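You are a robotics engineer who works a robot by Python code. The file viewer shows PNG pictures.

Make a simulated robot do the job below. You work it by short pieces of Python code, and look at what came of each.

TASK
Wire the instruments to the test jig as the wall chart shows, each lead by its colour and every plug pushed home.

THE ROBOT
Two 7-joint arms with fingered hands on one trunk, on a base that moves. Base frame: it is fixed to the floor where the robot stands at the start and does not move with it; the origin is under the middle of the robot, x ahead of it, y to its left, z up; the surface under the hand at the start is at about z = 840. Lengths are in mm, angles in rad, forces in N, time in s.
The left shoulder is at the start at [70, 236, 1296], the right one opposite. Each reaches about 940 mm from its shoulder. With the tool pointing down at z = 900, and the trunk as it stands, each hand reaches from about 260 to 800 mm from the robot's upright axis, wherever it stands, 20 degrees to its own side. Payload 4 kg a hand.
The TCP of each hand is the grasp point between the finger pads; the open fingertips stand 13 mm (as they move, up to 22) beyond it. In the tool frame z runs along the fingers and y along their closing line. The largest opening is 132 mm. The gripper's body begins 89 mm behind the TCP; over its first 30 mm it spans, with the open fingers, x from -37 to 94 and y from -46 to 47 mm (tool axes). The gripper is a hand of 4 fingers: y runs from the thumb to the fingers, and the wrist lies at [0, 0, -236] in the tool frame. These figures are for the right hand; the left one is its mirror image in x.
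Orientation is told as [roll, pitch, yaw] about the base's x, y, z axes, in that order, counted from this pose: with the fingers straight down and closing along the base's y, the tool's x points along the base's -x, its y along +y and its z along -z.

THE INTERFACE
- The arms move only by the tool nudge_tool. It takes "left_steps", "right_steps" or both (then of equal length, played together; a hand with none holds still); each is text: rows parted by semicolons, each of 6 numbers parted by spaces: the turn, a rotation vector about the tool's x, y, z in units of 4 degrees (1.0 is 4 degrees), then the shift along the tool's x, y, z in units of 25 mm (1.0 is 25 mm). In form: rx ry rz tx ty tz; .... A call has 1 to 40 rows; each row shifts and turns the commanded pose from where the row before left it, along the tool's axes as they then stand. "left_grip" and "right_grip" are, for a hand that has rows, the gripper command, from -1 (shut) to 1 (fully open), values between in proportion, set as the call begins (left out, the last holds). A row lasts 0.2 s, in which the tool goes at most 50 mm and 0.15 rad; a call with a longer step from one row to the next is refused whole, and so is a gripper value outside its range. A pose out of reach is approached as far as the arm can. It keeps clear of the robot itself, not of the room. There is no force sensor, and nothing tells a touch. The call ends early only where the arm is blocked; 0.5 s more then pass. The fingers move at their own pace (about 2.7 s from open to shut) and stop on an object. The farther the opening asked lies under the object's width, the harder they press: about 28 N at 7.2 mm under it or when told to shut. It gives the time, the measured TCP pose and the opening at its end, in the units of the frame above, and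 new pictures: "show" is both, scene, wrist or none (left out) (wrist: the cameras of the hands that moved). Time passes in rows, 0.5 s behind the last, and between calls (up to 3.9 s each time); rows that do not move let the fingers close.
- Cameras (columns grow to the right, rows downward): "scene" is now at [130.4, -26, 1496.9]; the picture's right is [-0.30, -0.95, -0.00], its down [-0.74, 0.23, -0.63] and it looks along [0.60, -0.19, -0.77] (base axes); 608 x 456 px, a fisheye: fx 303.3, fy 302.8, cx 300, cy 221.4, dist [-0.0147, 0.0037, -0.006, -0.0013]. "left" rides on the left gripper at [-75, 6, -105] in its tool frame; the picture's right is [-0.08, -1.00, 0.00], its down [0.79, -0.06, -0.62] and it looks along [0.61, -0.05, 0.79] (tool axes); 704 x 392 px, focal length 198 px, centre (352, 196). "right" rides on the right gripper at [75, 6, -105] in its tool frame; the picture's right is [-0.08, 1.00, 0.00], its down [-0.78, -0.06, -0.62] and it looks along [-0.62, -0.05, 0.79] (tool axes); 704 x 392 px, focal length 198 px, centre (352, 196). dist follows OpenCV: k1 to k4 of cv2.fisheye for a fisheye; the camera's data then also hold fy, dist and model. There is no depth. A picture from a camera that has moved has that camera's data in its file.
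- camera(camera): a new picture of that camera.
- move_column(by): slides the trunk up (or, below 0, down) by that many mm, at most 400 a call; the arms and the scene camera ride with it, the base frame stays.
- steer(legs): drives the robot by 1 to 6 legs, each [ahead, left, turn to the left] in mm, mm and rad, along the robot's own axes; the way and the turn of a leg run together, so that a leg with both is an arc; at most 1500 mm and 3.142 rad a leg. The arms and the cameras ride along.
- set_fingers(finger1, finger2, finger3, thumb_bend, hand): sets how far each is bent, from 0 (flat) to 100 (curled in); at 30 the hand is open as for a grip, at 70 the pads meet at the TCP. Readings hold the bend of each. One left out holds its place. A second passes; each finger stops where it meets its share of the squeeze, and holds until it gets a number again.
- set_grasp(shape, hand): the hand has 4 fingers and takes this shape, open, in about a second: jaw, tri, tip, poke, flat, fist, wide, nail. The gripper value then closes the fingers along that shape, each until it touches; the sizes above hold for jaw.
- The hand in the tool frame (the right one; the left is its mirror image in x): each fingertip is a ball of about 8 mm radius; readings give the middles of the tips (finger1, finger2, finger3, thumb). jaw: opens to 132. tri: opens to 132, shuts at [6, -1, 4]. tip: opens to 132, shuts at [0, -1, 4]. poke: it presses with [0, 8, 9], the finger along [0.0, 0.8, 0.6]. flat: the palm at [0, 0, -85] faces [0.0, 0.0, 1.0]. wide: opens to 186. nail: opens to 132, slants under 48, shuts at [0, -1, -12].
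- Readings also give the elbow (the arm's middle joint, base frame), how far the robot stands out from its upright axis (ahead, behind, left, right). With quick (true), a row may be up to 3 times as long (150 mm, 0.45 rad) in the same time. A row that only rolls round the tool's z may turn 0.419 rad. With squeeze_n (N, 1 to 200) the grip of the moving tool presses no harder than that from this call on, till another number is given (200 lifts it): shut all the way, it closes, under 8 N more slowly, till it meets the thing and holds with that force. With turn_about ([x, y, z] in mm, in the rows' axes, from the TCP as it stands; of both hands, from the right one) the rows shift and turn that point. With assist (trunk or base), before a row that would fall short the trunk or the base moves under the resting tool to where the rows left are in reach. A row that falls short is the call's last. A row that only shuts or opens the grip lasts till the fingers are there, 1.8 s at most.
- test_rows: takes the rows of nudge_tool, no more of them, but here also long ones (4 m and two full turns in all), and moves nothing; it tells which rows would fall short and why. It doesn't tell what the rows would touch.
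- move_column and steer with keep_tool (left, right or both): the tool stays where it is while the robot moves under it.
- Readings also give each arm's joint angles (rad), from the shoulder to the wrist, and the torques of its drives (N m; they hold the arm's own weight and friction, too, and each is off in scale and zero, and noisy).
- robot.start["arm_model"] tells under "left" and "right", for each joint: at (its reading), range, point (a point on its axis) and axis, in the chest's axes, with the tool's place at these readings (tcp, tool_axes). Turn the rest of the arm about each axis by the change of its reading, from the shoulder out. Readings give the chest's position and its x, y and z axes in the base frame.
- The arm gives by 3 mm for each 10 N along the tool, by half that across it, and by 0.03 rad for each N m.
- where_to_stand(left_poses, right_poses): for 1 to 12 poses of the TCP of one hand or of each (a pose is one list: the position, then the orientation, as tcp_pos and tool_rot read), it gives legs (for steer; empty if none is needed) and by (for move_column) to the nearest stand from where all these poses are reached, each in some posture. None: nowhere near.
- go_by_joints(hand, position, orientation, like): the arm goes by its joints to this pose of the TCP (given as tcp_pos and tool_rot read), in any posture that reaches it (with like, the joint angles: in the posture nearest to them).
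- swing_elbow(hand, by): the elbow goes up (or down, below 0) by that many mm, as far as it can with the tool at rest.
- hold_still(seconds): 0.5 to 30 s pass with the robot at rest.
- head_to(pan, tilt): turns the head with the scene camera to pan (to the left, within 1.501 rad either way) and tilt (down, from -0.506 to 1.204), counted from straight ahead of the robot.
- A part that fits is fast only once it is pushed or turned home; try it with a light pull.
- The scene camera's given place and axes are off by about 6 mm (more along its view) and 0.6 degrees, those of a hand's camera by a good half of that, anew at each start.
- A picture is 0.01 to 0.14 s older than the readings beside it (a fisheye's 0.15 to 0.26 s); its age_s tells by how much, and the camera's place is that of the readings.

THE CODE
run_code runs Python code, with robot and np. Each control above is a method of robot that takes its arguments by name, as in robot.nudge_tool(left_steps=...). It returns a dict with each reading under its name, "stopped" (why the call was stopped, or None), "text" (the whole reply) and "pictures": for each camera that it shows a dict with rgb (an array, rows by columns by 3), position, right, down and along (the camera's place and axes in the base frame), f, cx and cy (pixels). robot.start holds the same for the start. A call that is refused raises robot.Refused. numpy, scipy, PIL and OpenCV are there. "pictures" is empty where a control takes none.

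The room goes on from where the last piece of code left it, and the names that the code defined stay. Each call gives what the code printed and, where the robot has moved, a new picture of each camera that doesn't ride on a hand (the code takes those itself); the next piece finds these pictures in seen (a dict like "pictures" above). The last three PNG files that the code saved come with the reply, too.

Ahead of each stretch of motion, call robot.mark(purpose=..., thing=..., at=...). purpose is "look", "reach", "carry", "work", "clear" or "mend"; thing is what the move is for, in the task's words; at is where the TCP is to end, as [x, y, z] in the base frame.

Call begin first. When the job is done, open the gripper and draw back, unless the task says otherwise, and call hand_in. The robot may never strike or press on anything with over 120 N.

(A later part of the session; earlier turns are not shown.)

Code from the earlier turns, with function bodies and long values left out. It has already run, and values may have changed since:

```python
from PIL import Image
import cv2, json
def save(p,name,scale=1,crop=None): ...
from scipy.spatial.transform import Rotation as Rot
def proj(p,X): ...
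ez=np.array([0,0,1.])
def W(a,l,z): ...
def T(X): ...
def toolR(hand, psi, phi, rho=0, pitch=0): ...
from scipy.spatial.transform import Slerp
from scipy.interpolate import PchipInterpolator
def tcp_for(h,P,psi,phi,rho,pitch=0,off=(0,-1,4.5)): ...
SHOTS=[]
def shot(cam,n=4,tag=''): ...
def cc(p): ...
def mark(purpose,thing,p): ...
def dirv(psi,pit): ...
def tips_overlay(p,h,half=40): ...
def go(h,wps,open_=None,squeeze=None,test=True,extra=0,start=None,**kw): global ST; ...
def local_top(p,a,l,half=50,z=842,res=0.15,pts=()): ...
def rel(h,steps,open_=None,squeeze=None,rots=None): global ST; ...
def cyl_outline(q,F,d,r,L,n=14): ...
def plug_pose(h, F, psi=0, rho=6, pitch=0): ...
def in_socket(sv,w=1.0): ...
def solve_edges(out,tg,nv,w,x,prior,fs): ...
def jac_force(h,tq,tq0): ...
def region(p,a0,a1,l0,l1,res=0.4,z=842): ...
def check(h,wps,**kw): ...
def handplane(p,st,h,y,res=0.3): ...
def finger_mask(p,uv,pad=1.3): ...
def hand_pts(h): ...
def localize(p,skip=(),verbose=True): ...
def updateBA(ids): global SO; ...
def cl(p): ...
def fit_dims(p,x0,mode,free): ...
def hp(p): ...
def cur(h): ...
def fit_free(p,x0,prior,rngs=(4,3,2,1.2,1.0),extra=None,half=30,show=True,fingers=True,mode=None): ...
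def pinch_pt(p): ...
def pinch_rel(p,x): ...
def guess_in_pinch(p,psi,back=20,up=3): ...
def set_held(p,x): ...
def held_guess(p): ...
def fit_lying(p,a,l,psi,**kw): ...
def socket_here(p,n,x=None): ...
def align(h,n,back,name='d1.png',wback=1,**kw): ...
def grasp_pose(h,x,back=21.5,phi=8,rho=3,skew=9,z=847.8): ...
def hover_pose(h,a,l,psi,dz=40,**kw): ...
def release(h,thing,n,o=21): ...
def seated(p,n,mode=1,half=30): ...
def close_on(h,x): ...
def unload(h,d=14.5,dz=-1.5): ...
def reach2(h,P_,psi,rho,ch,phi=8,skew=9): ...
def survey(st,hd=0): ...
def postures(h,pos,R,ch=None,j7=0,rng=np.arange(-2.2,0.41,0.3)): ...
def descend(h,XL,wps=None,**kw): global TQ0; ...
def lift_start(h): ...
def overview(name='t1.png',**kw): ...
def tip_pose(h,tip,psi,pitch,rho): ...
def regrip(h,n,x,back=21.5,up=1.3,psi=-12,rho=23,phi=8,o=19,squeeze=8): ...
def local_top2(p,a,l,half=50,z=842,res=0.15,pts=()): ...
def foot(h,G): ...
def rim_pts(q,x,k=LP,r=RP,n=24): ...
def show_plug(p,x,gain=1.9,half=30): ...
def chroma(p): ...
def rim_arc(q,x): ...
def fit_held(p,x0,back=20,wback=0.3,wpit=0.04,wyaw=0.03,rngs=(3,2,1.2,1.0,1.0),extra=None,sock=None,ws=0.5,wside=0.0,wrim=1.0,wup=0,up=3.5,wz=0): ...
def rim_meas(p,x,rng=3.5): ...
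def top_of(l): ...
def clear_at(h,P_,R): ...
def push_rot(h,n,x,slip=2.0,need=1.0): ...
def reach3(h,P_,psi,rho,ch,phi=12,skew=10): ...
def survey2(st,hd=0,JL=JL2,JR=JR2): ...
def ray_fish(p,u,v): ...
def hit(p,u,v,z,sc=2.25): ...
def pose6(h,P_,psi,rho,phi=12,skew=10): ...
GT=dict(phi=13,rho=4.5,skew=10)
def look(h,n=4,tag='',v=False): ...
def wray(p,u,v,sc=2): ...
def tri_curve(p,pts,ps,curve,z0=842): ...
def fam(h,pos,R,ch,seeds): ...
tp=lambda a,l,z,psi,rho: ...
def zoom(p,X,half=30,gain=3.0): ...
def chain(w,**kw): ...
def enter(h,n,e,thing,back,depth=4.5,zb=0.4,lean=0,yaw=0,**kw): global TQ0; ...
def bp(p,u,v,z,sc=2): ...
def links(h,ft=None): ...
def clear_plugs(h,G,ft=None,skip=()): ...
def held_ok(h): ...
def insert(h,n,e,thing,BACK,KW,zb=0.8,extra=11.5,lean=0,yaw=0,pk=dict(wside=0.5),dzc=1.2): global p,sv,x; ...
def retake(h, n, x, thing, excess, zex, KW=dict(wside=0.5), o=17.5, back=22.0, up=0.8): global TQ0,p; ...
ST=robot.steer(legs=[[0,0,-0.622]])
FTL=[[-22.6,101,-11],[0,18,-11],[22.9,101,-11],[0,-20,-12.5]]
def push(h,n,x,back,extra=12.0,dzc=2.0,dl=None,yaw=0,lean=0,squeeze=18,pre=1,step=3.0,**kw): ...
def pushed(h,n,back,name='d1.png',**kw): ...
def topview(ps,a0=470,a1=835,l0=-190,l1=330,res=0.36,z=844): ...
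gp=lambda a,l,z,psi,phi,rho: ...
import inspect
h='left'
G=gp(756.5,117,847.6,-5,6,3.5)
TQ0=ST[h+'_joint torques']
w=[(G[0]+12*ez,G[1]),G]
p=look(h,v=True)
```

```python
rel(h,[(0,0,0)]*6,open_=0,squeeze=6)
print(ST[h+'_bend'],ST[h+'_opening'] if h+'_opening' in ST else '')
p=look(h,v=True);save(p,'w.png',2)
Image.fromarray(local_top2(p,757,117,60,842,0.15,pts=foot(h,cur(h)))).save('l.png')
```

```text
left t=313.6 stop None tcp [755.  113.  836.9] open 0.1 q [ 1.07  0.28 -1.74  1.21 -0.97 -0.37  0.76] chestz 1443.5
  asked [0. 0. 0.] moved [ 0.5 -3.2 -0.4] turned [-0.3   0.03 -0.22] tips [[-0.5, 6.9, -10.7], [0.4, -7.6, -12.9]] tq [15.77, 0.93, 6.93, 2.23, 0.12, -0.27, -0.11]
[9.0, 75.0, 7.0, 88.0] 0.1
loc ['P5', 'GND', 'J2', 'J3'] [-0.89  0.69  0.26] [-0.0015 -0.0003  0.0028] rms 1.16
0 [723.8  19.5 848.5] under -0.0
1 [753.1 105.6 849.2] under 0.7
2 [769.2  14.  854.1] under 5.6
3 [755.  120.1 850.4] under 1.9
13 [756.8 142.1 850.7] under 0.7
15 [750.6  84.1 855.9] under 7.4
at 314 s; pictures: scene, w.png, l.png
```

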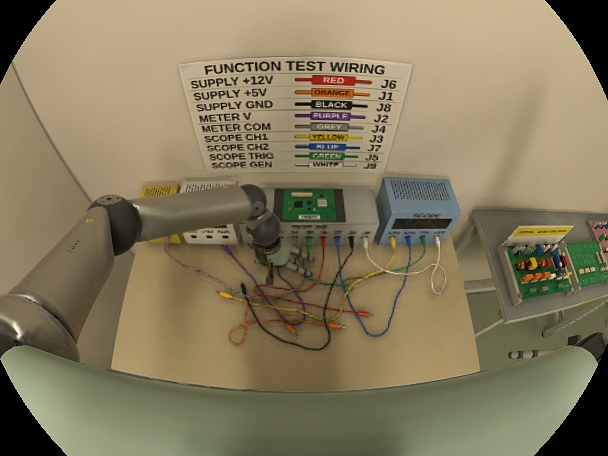

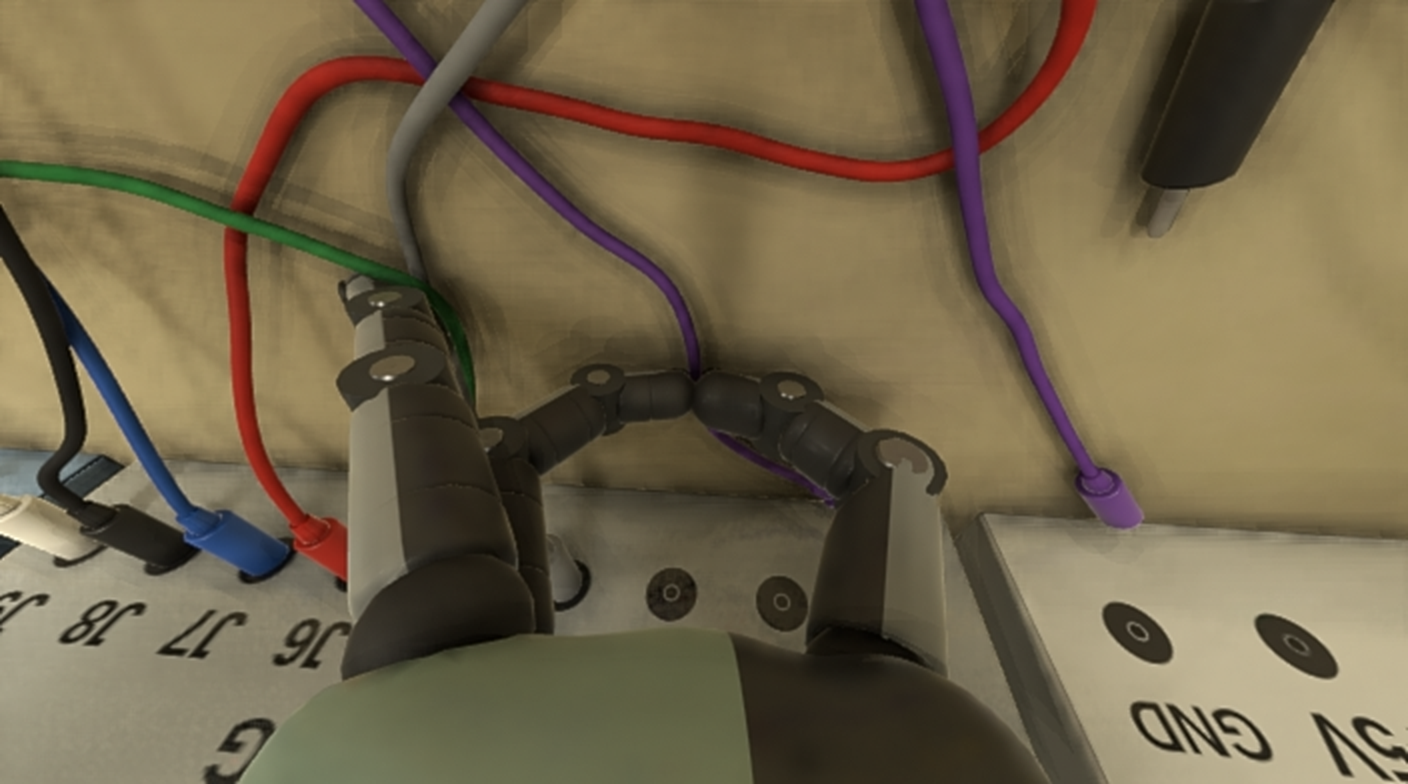

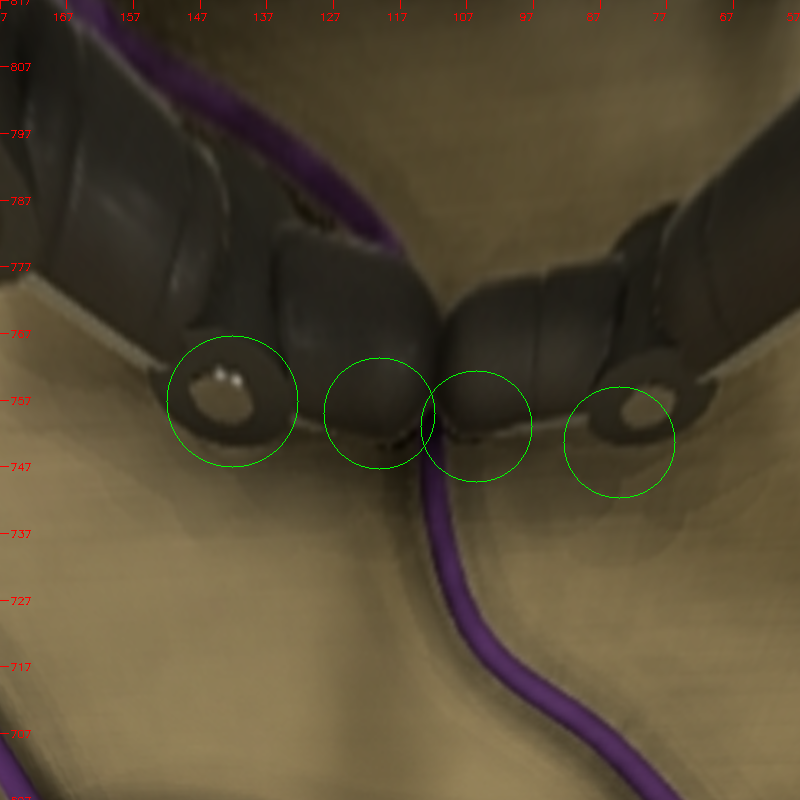

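```python
mark('carry','purple lead',gp(675,160,872,-5,6,3.5)[0])
rel(h,[(0,0,4),(-1,0.5,7),(-3,1.5,7),(-5,2.5,5)])
p=look(h,v=True);save(p,'w.png',2)
print(T(pinch_pt(p)[0]))
```

```text
left t=315.2 stop None tcp [748.5 119.2 858.5] open 0.1 q [ 1.09  0.32 -1.72  1.31 -1.03 -0.4   0.82] chestz 1443.6
  asked [-9.   4.5 23. ] moved [-9.4  7.8 20.4] turned [1.01 0.01 0.06] tips [[-0.5, 6.9, -10.7], [0.4, -7.6, -12.9]] tq [16.9, 0.68, 7.55, 2.58, -0.78, -0.04, -0.19]
loc ['P12', 'P5', 'GND', 'J2', 'J3'] [ 1.61 -0.2  -0.17] [-0.002  -0.0006  0.0015] rms 1.52
[747.42898675 119.83962924 870.9486571 ]
at 315 s; pictures: scene, w.png
```

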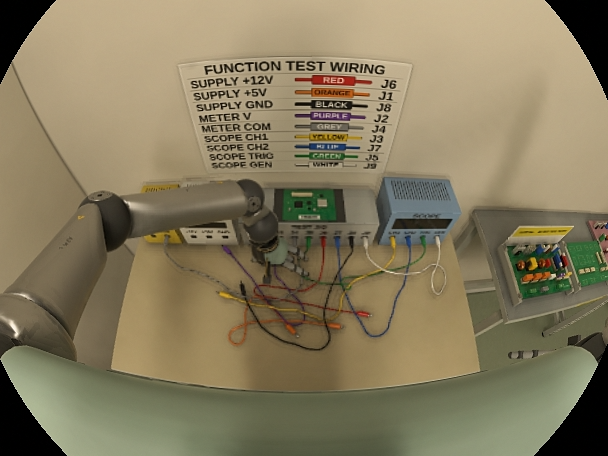

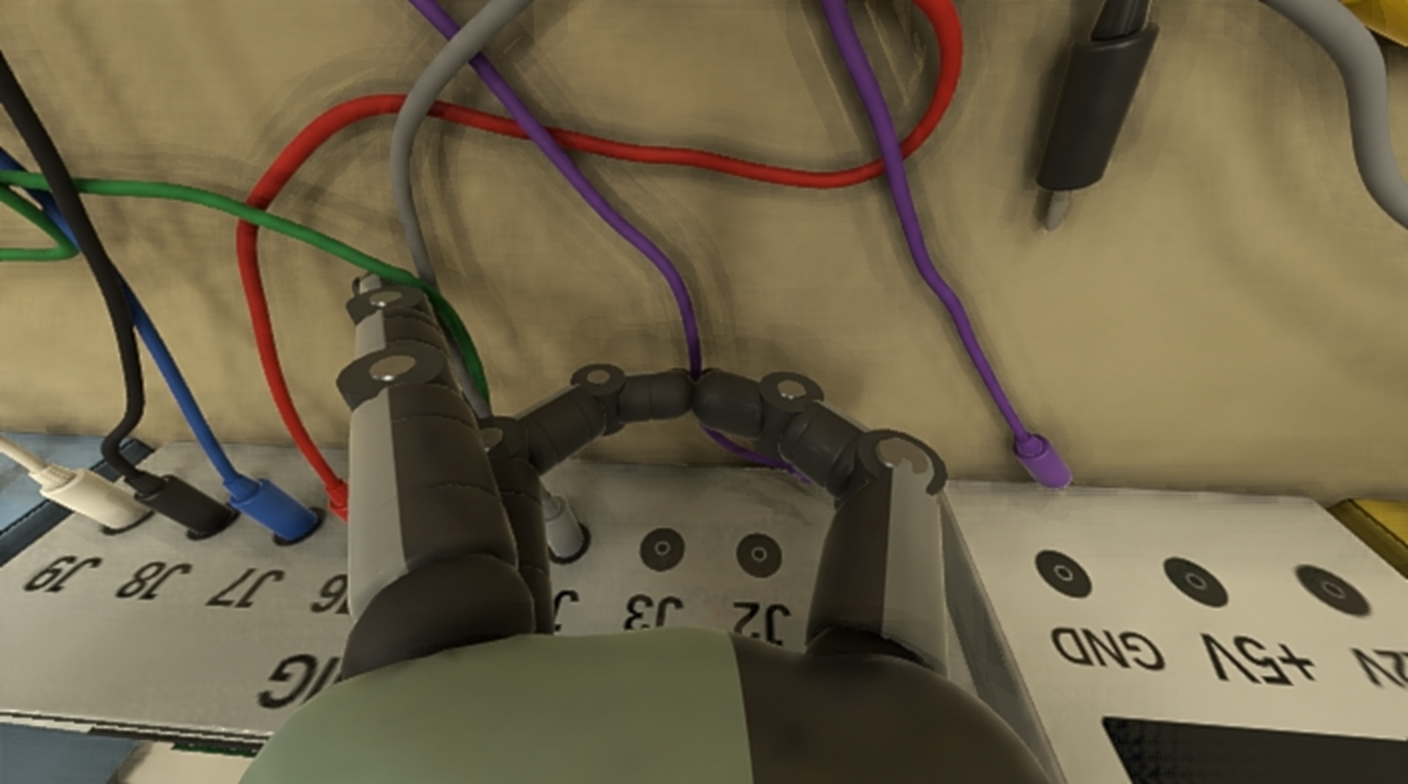

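```python
def tract(path,tail,cen,L1=58,L2=22.6):
    tail=np.array(tail,float);cen=np.array(cen,float);path=np.array(path,float)
    s=np.r_[0,np.cumsum(np.linalg.norm(np.diff(path,axis=0),axis=1))];f=PchipInterpolator(s,path)
    for q in f(np.linspace(0,s[-1],300)):
        d=tail-q;n=np.linalg.norm(d)
        if n>L1: tail=q+d/n*L1
        d=cen-tail;cen=tail+d/np.linalg.norm(d)*L2
    d=cen-tail;d1=tail-q
    return np.round(cen,1),round(np.degrees(np.arctan2(d[1],d[0])),1),round(np.degrees(np.arctan2(d1[1],d1[0])),1)
for path in ([(747,120),(675,160)],[(747,120),(705,122),(668,150)],[(747,120),(705,125),(675,155)],[(747,120),(700,125),(662,148)],[(747,120),(705,130),(665,150)]):
    print(path,tract(path,(786,170),(795,191)))
Image.fromarray(local_top2(p,750,170,90,843,0.22)).save('l.png')
```

```text
[(747, 120), (675, 160)] (array([754.9, 158.7]), np.float64(11.2), np.float64(-5.6))
[(747, 120), (705, 122), (668, 150)] (array([747.3, 147. ]), np.float64(13.9), np.float64(-8.3))
[(747, 120), (705, 125), (675, 155)] (array([753.8, 150.7]), np.float64(15.7), np.float64(-10.4))
[(747, 120), (700, 125), (662, 148)] (array([741.8, 145.9]), np.float64(11.4), np.float64(-6.5))
[(747, 120), (705, 130), (665, 150)] (array([745. , 149.9]), np.float64(11.2), np.float64(-4.4))
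at 315 s; pictures: l.png
```

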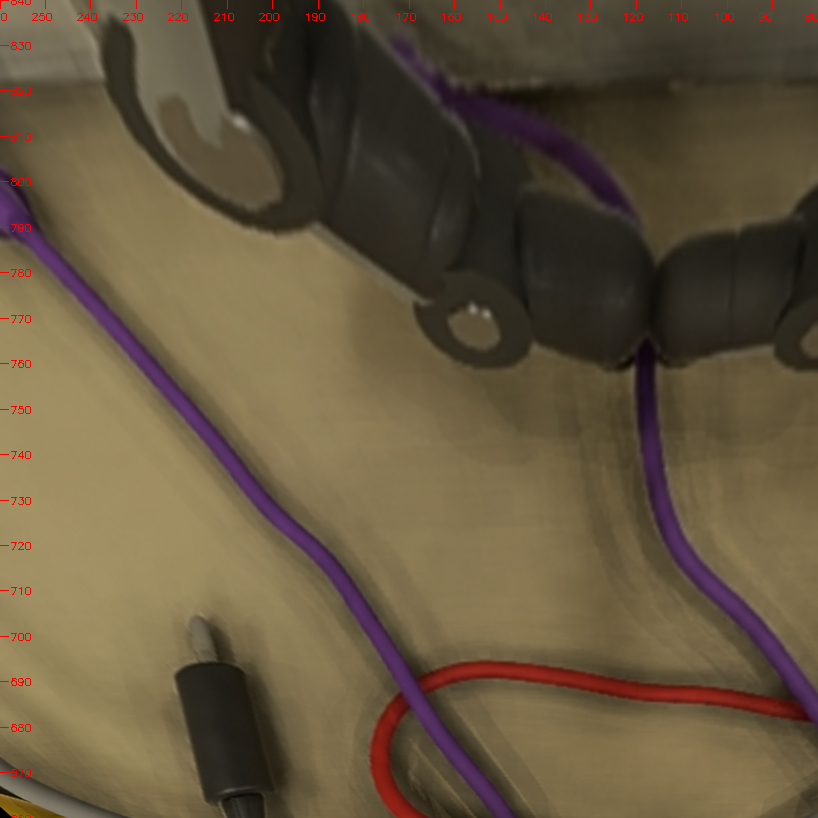

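```python
w=[gp(705,130,874,-3,6,3.5),gp(666,150,874,0,6,3.5)]
mark('carry','purple lead',w[-1][0])
go(h,w,v=16,acc=7)
p=look(h,v=True);save(p,'w.png',2)
print(T(pinch_pt(p)[0]))
ps=overview()
```

```text
left t=317.3 stop None tcp [667.1 148.9 864.1] open 0.1 q [ 1.04  0.49 -1.73  1.65 -1.06 -0.55  1.03] chestz 1444.1
  rows 8 err [-1.1  0.5  1.6] [ 0.0035  0.0056 -0.0073] tips [[-0.5, 6.9, -10.7], [0.4, -7.6, -12.9]]
loc ['V', 'P12', 'P5', 'J1', 'J2', 'J3'] [-0.35  2.49  0.56] [-0.005  -0.0012 -0.0049] rms 1.80
[664.94005684 151.37240924 876.48934396]
at 318 s; pictures: scene, w.png, t1.png
```

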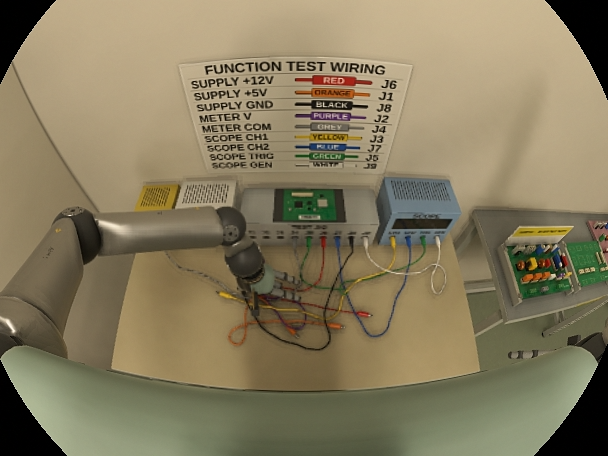

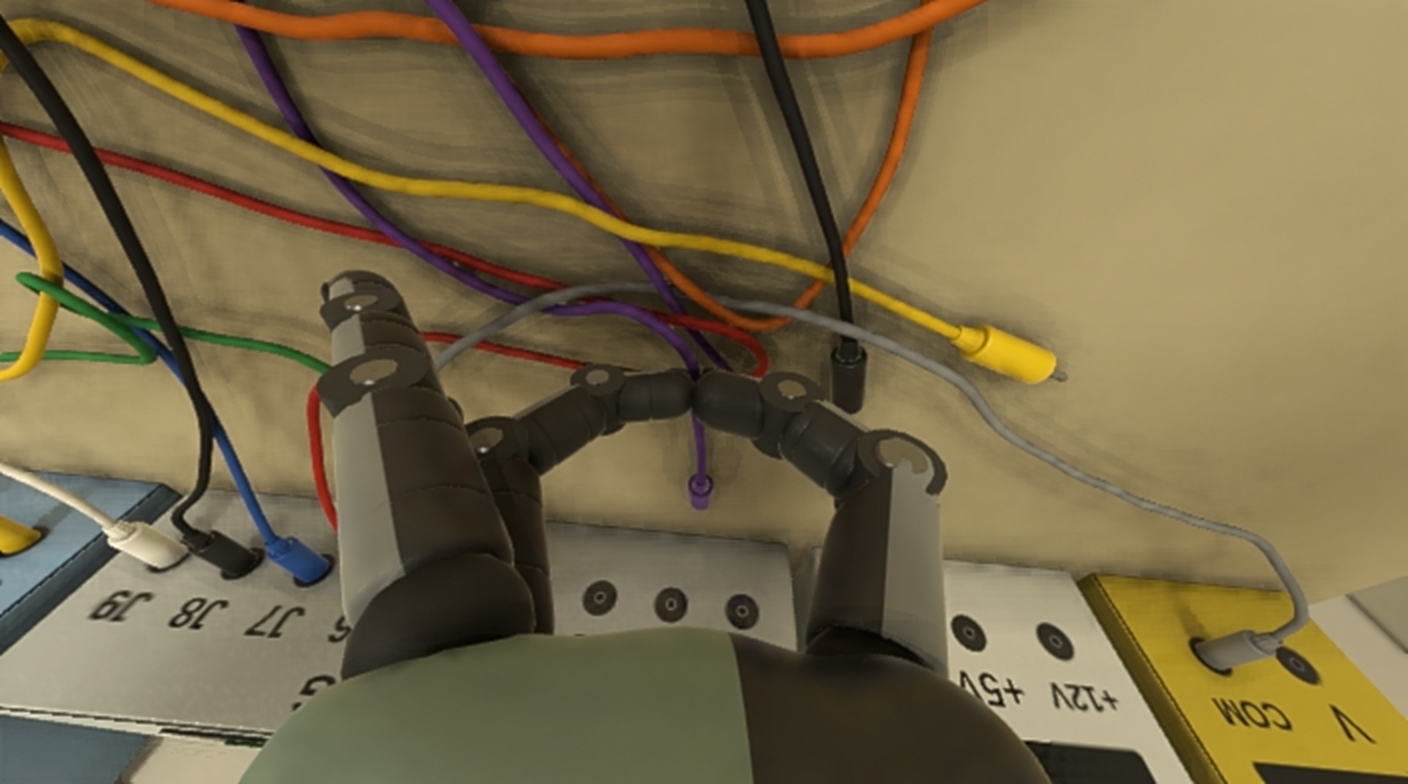

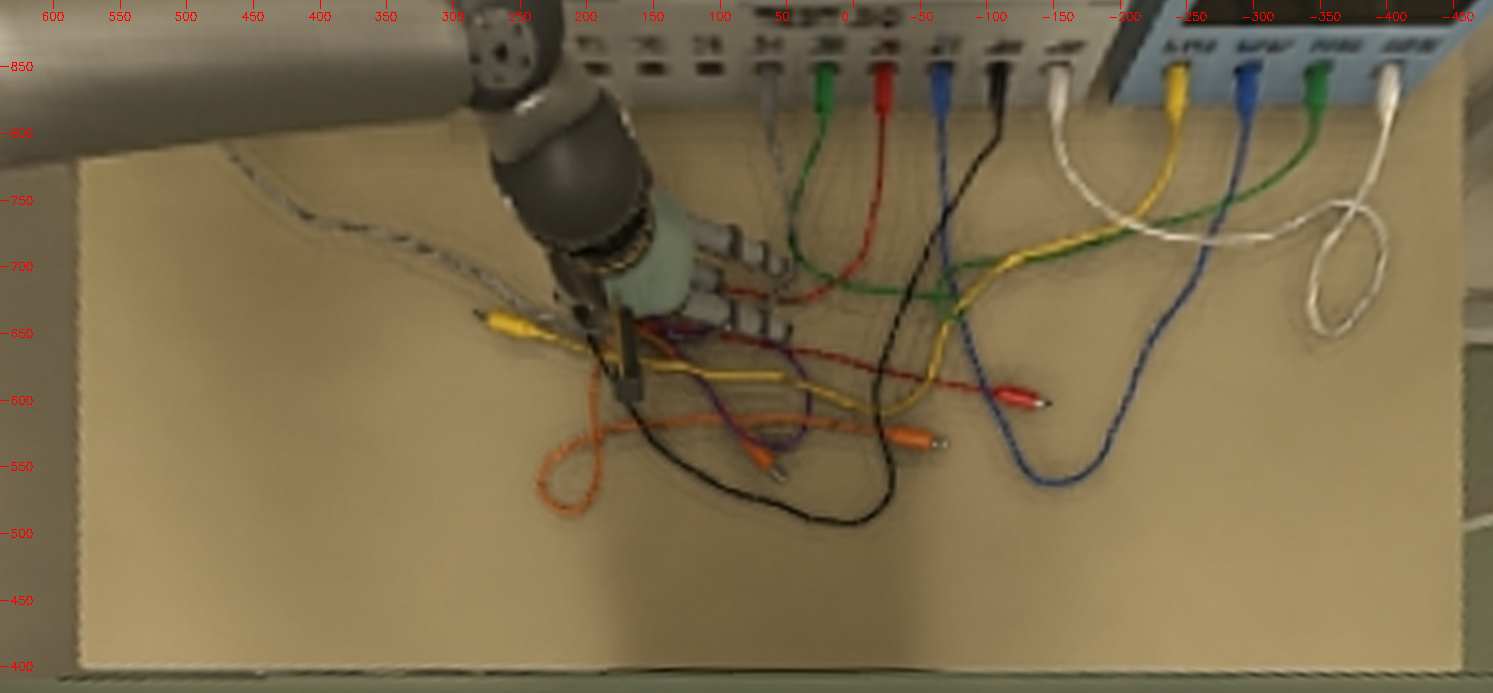

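```python
print(bp(p,700,492,846.2))
Image.fromarray(local_top2(p,740,150,50,846,0.15)).save('l.png')
```

```text
[765.26369741 157.44457796 846.2       ]
at 318 s; pictures: l.png
```

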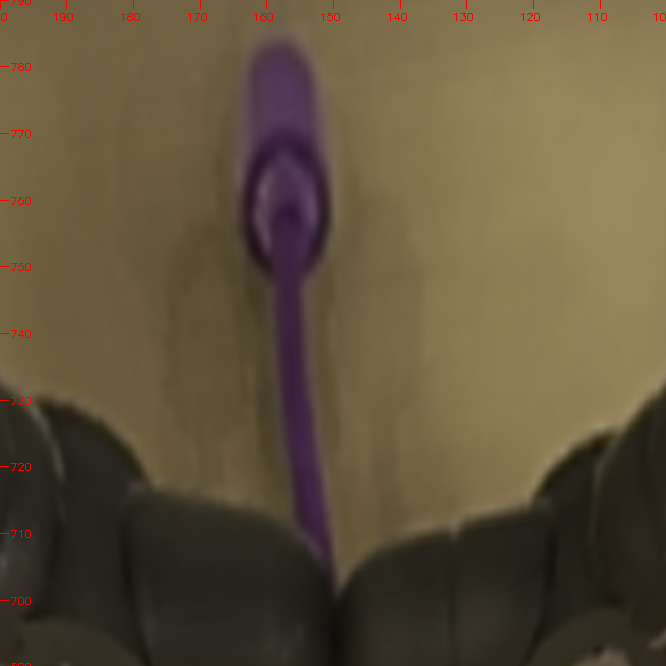

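```python
Hh=hover_pose(h,753,157,2,dz=30,**GT)
G=hover_pose(h,753,157,2,dz=0,**GT)
print(clear_plugs(h,G,FTL),clear_at(h,*G)[:2]);foot(h,G)
mark('reach','purple plug',G[0])
rel(h,[(0,0,0),(0,0,0),(1,0,2)],open_=21)
P_,R=cur(h)
w=[(P_+W(35,2,10),Slerp([0,1],Rot.from_matrix([R,Hh[1]]))(0.5).as_matrix()),Hh];check(h,w)
go(h,w,v=25,acc=10)
p=look(h,v=True);save(p,'w.png',2)
XL,t=fit_lying(p,753,157,2);Image.fromarray(t).save('d0.png');print(XL)
```

```text
[] [(np.float64(59.677124599454714), 2), (np.float64(61.798252821857886), 10)]
0 [710.9  68.8 839.3] under -9.2
1 [742.5 149.4 846.6] under -1.9
2 [756.5  66.7 847.9] under -0.6
3 [745.  163.8 847.8] under -0.7
6 [705.9  69.5 862.1] under 12.1
13 [747.6 185.7 848. ] under -2.0
15 [738.4 128.2 853.1] under 4.6
left t=319.7 stop None tcp [665.9 150.2 865.4] open 19.7 q [ 1.04  0.49 -1.73  1.65 -1.07 -0.55  1.03] chestz 1445.3
  asked [ 1. -0.  2.] moved [ 1.1 -2.4  0.7] turned [0.35 0.02 0.28] tips [[0.7, 18.6, -11.4], [0.2, -20.3, -12.7]] tq [15.5, 1.02, 9.07, 4.28, 0.33, -0.15, -0.08]
  clearance panel 63.4 (4, 10) of 5 bench 26.7
left t=321.3 stop None tcp [747.9 157.  865.3] open 19.7 q [ 1.09  0.5  -1.76  1.51 -0.88 -0.49  0.72] chestz 1445.5
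  rows 6 err [0.8 1.8 0.3] [-0.      0.0024  0.0034] tips [[0.7, 18.6, -11.4], [0.2, -20.3, -12.7]]
loc ['P12', 'P5', 'J1', 'J2', 'J3'] [-0.23  1.62 -0.88] [-0.0042  0.0001 -0.0047] rms 1.60
plug [767.95, 161.24, 846.2, 14.2, 0.0] tip [781.5 164.7 846.2] res 0.65 med 0.49 n 23
[7.67949661e+02 1.61236002e+02 8.46200116e+02 1.41988073e+01
 9.35761340e-05]
at 321 s; pictures: scene, w.png, d0.png
```

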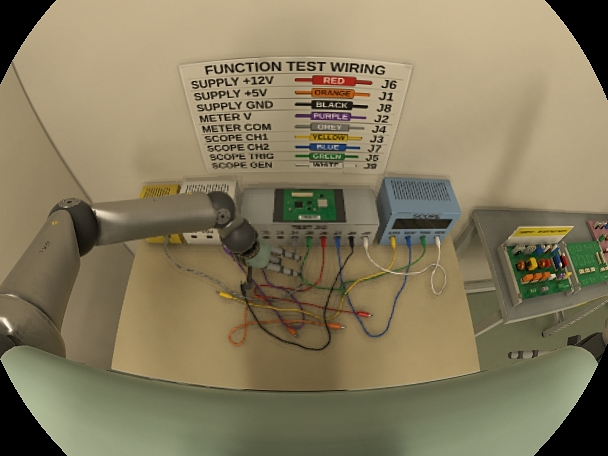

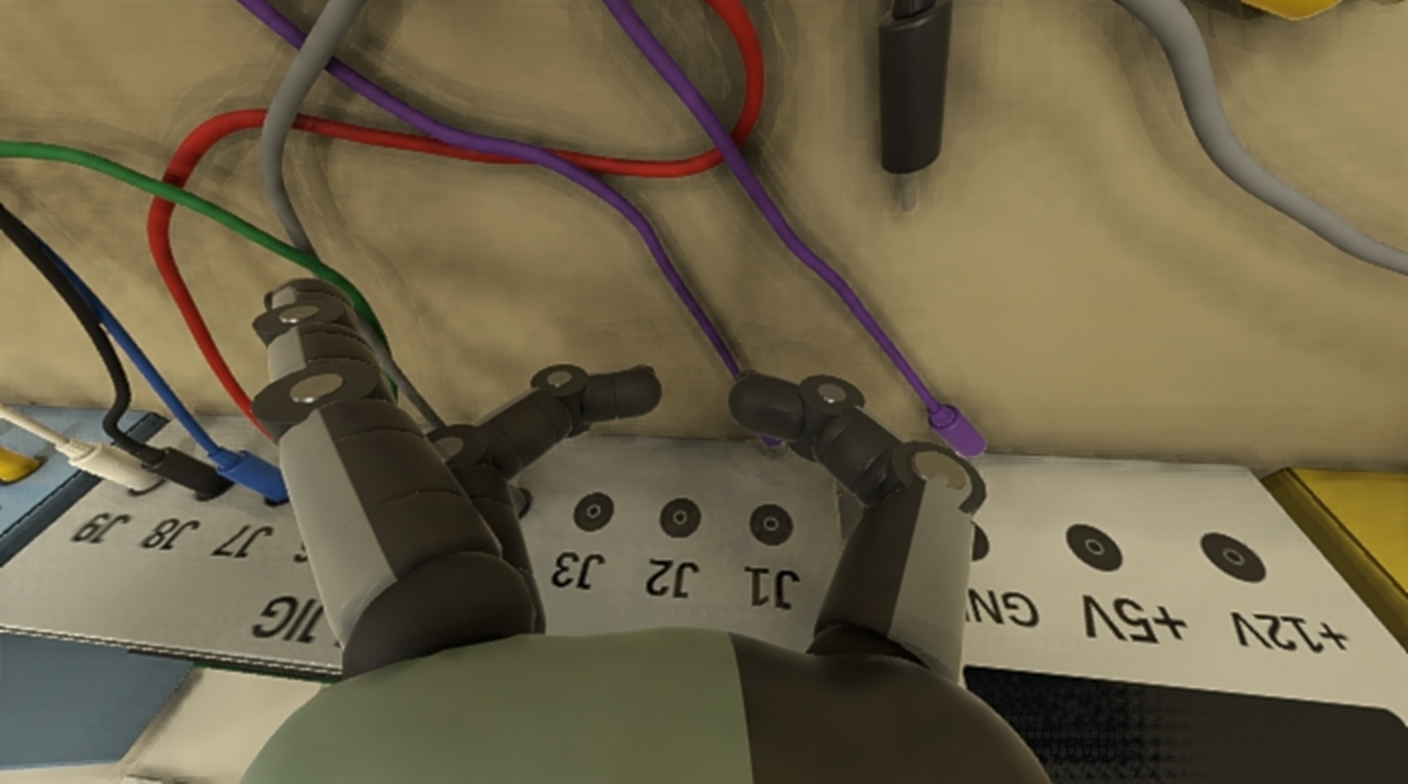

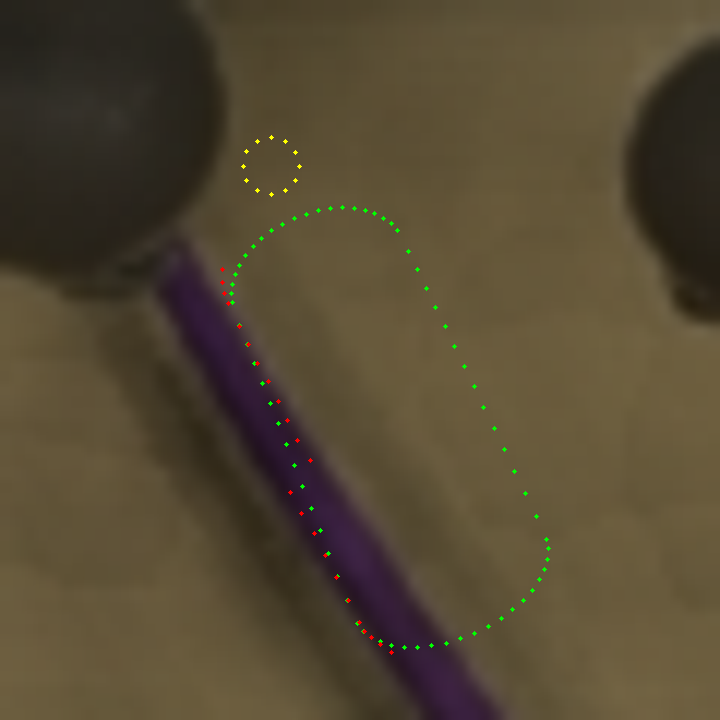

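```python
Image.fromarray(local_top2(p,760,170,80,844,0.2)).save('l.png')
ps=shot('scene',16);Image.fromarray(topview(ps)).save('t1.png')
save(p,'w2.png',6,crop=(320,150,440,250)) if False else None
im=p['rgb'][150:260,310:450];Image.fromarray(np.clip(cv2.resize(im.astype(np.float32),None,fx=8,fy=8,interpolation=cv2.INTER_CUBIC)*1.6,0,255).astype(np.uint8)).save('z.png')
print(bp(p,770,440,846),bp(p,735,372,842),bp(p,660,240,842))
```

```text
[815.29912475 187.43777732 846.        ] [771.4255167  170.24805235 842.        ] [712.60966995 147.32267133 842.        ]
at 321 s; pictures: l.png, t1.png, z.png
```

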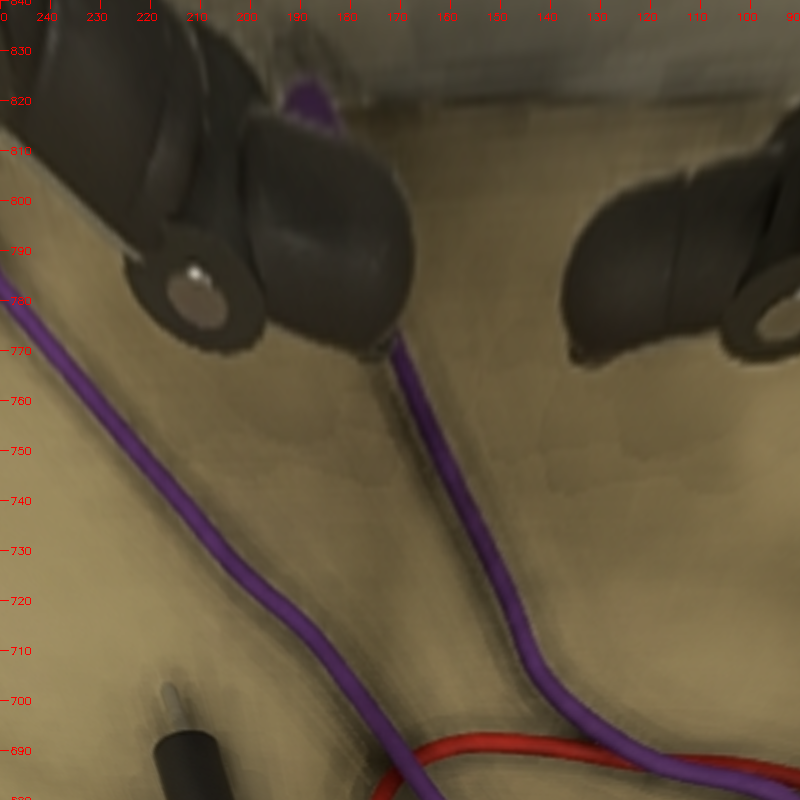

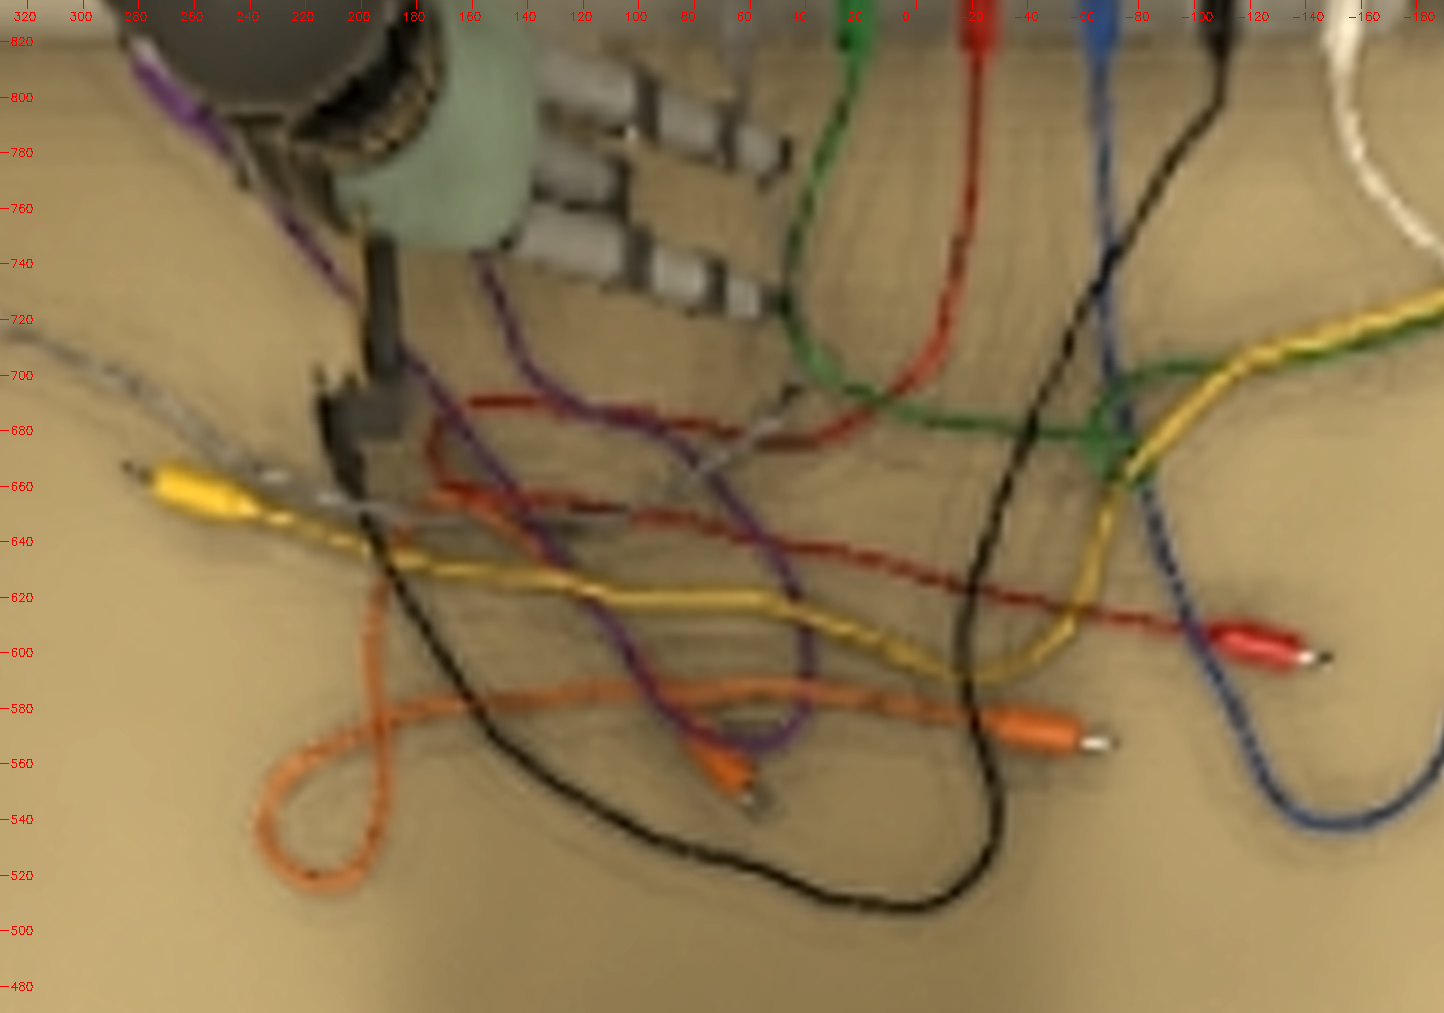

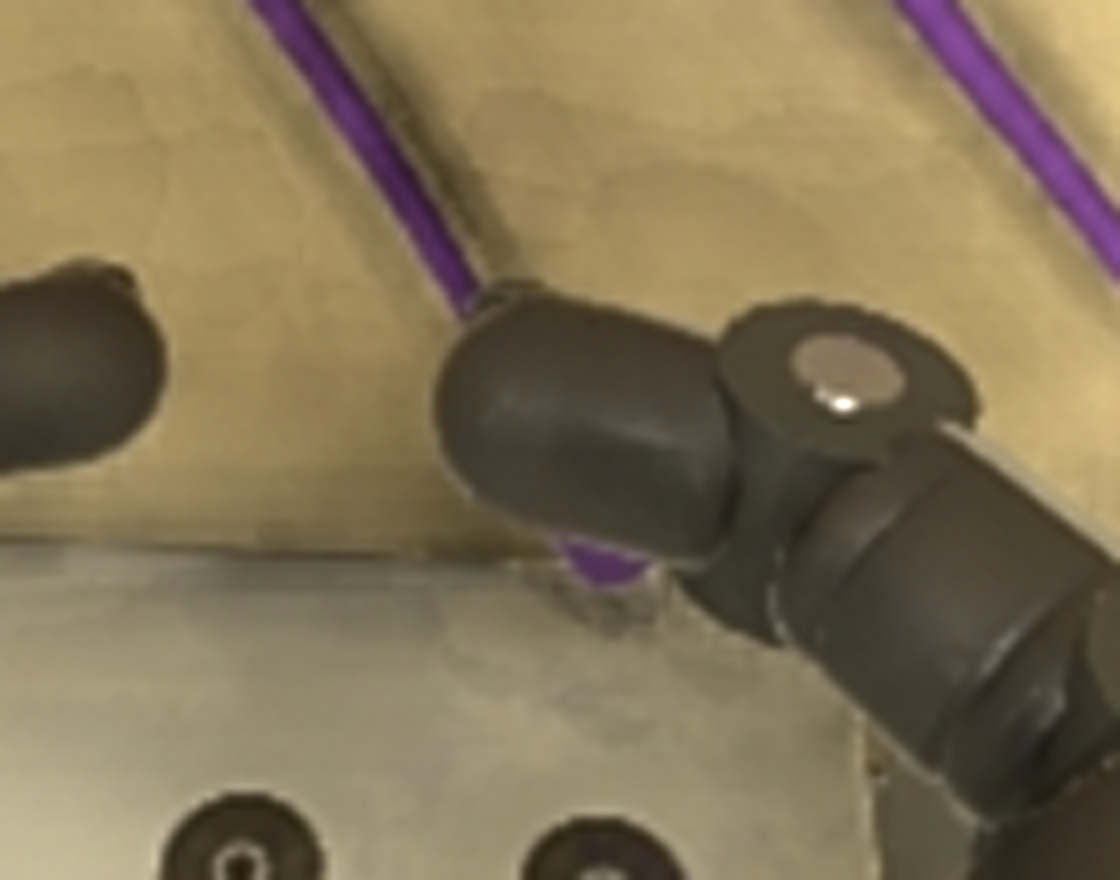

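```python
for sk in (20,22,24,26):
  for phi in (11,13):
    G=grasp_pose(h,[811,186,846.2,21.5],back=21.5,phi=phi,rho=4.5,skew=sk)
    print(sk,phi,clear_plugs(h,G,FTL),[(round(a,1),b) for a,b in clear_at(h,*G)[:4]])
foot(h,G)
print(FTL, ST[h+'_fingertips'])
```

```text
20 11 [('J4', np.float64(9.5), 7)] [(np.float64(0.7), 2), (np.float64(2.4), 7), (np.float64(6.4), 5), (np.float64(11.0), 9)]
20 13 [('J4', np.float64(9.2), 7)] [(np.float64(0.9), 2), (np.float64(3.0), 7), (np.float64(7.8), 5), (np.float64(13.9), 9)]
22 11 [('J4', np.float64(8.9), 7)] [(np.float64(4.3), 2), (np.float64(5.5), 7), (np.float64(8.7), 5), (np.float64(11.8), 9)]
22 13 [('J4', np.float64(8.6), 7)] [(np.float64(4.4), 2), (np.float64(6.1), 7), (np.float64(10.1), 5), (np.float64(14.8), 9)]
24 11 [('J4', np.float64(8.4), 7)] [(np.float64(7.9), 2), (np.float64(8.7), 7), (np.float64(11.1), 5), (np.float64(12.7), 9)]
24 13 [('J4', np.float64(8.1), 7)] [(np.float64(8.0), 2), (np.float64(9.3), 7), (np.float64(12.5), 5), (np.float64(15.6), 9)]
26 11 [('J4', np.float64(8.0), 7)] [(np.float64(11.5), 2), (np.float64(11.9), 7), (np.float64(13.5), 5), (np.float64(13.5), 9)]
26 13 [('J4', np.float64(7.7), 7)] [(np.float64(11.7), 2), (np.float64(12.5), 7), (np.float64(14.8), 5), (np.float64(16.4), 9)]
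0 [758.9  76.6 849.9] under 1.4
1 [789.2 159.  848.4] under -0.1
2 [804.5  74.1 859.9] under 11.4
3 [791.5 197.8 846.5] under -2.0
6 [757.4  88.7 862.1] under 12.1
13 [792.7 219.9 846.7] under -3.3
15 [786.4 137.6 855. ] under 6.5
[[-22.6, 101, -11], [0, 18, -11], [22.9, 101, -11], [0, -20, -12.5]] [[-23.6, 103.0, -11.7], [0.7, 18.6, -11.4], [23.2, 102.7, -11.2], [0.2, -20.3, -12.7]]
at 321 s; pictures: none, as the robot has not moved
```

```python
XL=np.array([811,186,846.2,21.5,0])
GP=dict(back=21.5,phi=12.5,rho=4.5,skew=22)
G=grasp_pose(h,XL,**GP)
pre=(G[0]-32*dirv(21.5,0)+6*ez,G[1])
for k in (0,0.33,0.66,1): 
    Q=(pre[0]*(1-k)+G[0]*k,G[1]);print(clear_plugs(h,Q,FTL),[(round(a,1),b) for a,b in clear_at(h,*Q)[:2]])
mark('mend','purple plug',G[0])
w=[pre];check(h,w)
go(h,w,v=16,acc=8)
p=look(h,v=True);save(p,'w.png',2)
XL,t=fit_lying(p,798.5,181,21.5);Image.fromarray(t).save('d0.png');print(XL)
```

```text
[('J4', np.float64(2.4), 7)] [(np.float64(34.2), 2), (np.float64(35.8), 7)]
[('J4', np.float64(2.0), 7)] [(np.float64(24.4), 2), (np.float64(25.9), 7)]
[('J4', np.float64(4.2), 7)] [(np.float64(14.5), 2), (np.float64(16.1), 7)]
[('J4', np.float64(8.7), 7)] [(np.float64(4.4), 2), (np.float64(6.0), 7)]
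  clearance panel 33.8 (2, 2) of 3 bench 2.7
left t=322.6 stop None tcp [759.3 162.5 843.2] open 20.4 q [ 1.05  0.46 -1.74  1.4  -0.85 -0.49  0.77] chestz 1444.7
  rows 4 err [-3.9 -1.8  0.7] [-0.0035 -0.0025 -0.012 ] tips [[0.7, 18.6, -11.4], [0.2, -20.3, -12.7]]
loc ['P12', 'P5', 'J1', 'J2', 'J3'] [-0.48  0.23  0.45] [-0.0021 -0.0009 -0.0041] rms 1.42
plug [810.61, 189.05, 846.2, 24.13, -0.0] tip [823.4 194.8 846.2] res 0.06 med 0.02 n 45
[ 8.10607870e+02  1.89053003e+02  8.46199704e+02  2.41270301e+01
 -2.03575047e-04]
at 323 s; pictures: scene, w.png, d0.png
```

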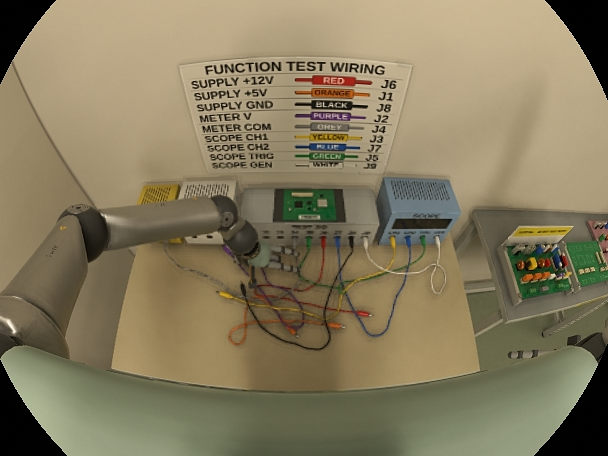

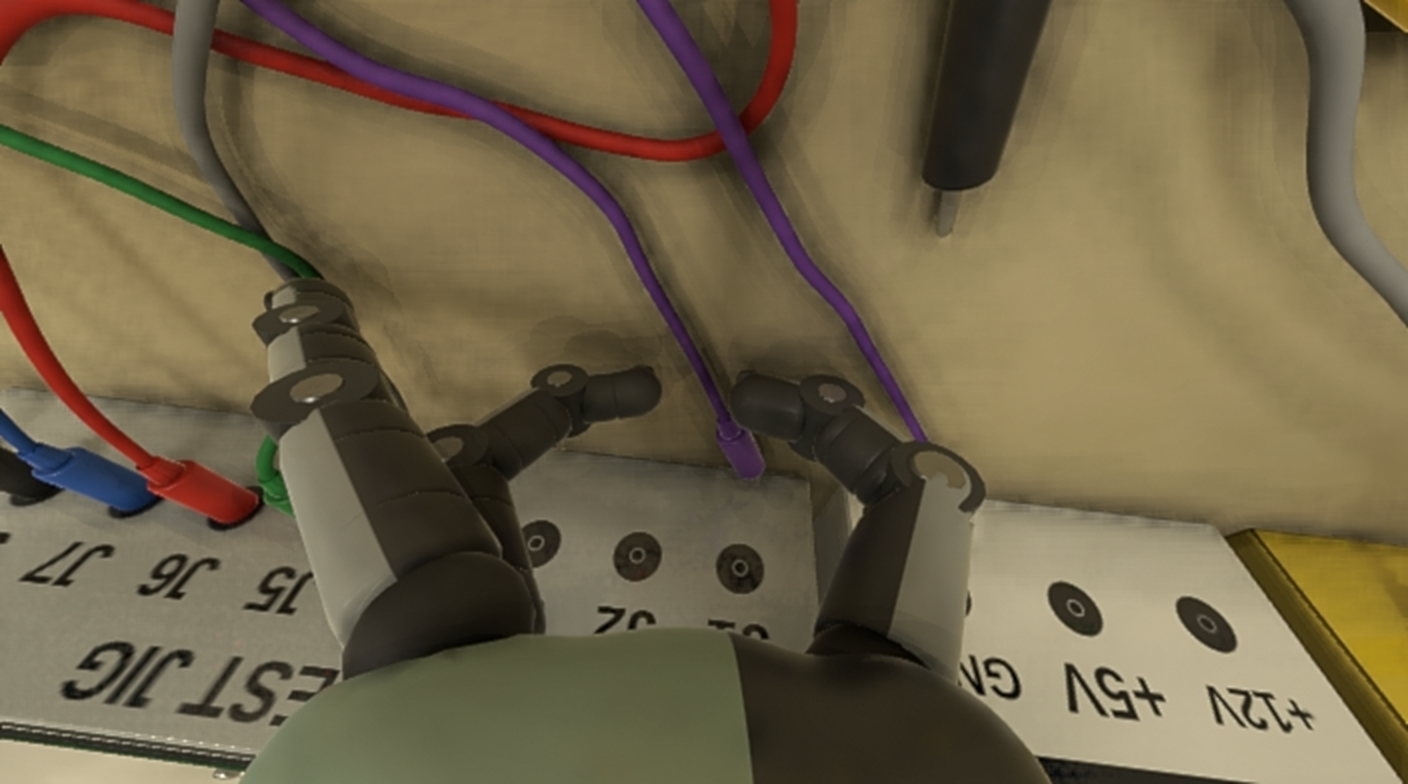

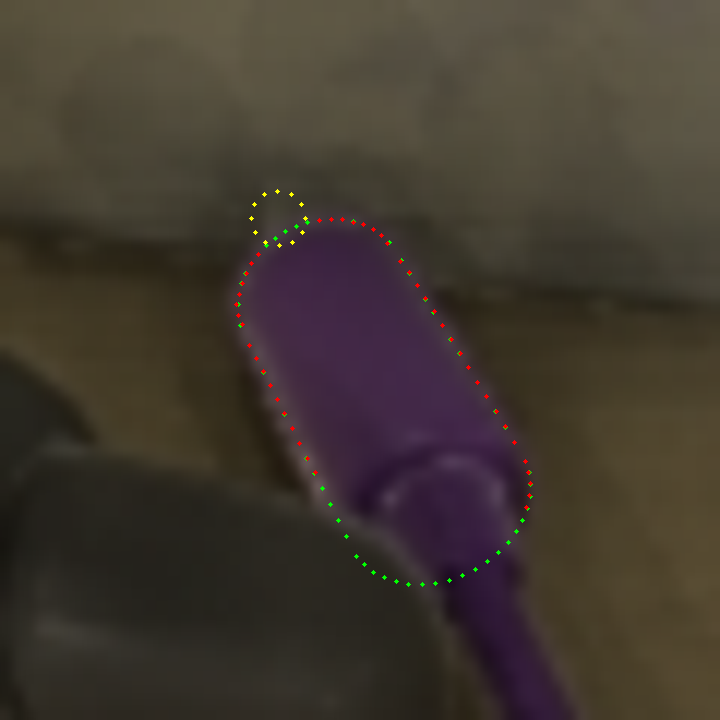

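```python
print(jac_force(h,ST[h+'_joint torques'],SHOTS[-3]['st'][h+'_joint torques']))
print(clear_plugs(h,cur(h)))
C=cur(h)
for j,(a_,b_,r) in enumerate(links(h,None)):
    print(j,np.round(T(C[0]+C[1]@a_),1),np.round(T(C[0]+C[1]@b_),1),r)
ps=shot('scene',16)
q=cc(ps);u,v=proj(q,W(790,60,875))
im=ps['rgb'][int(v)-35:int(v)+35,int(u)-50:int(u)+50]
Image.fromarray(np.clip(cv2.resize(im.astype(np.float32),None,fx=11,fy=11,interpolation=cv2.INTER_CUBIC)*1.3,0,255).astype(np.uint8)).save('z.png')
```

```text
(array([ 6.1,  0.1, -3.3]), array([-0.08,  0.02,  0.17, -0.05, -0.08,  0.02,  0.46]), array([ 5.6, -0.6, -2.3]), array([0.32, 0.25, 0.51]))
[('J4', np.float64(6.3), 7)]
0 [756.1 145.1 855.8] [754.5 123.7 862.5] 8.5
1 [754.5 123.7 862.5] [748.1 108.1 890.3] 10
2 [756.3 184.  853.7] [756.4 206.1 853.8] 9.5
3 [756.4 206.1 853.8] [750.4 228.7 881.3] 11.5
4 [730.2  61.2 857.8] [727.6  73.4 869.8] 9
5 [727.6  73.4 869.8] [723.1  97.3 890.4] 10.5
6 [774.8  58.6 871.1] [772.9  73.1 880. ] 9
7 [772.9  73.1 880. ] [768.4  97.  900.5] 10.5
at 323 s; pictures: z.png
```

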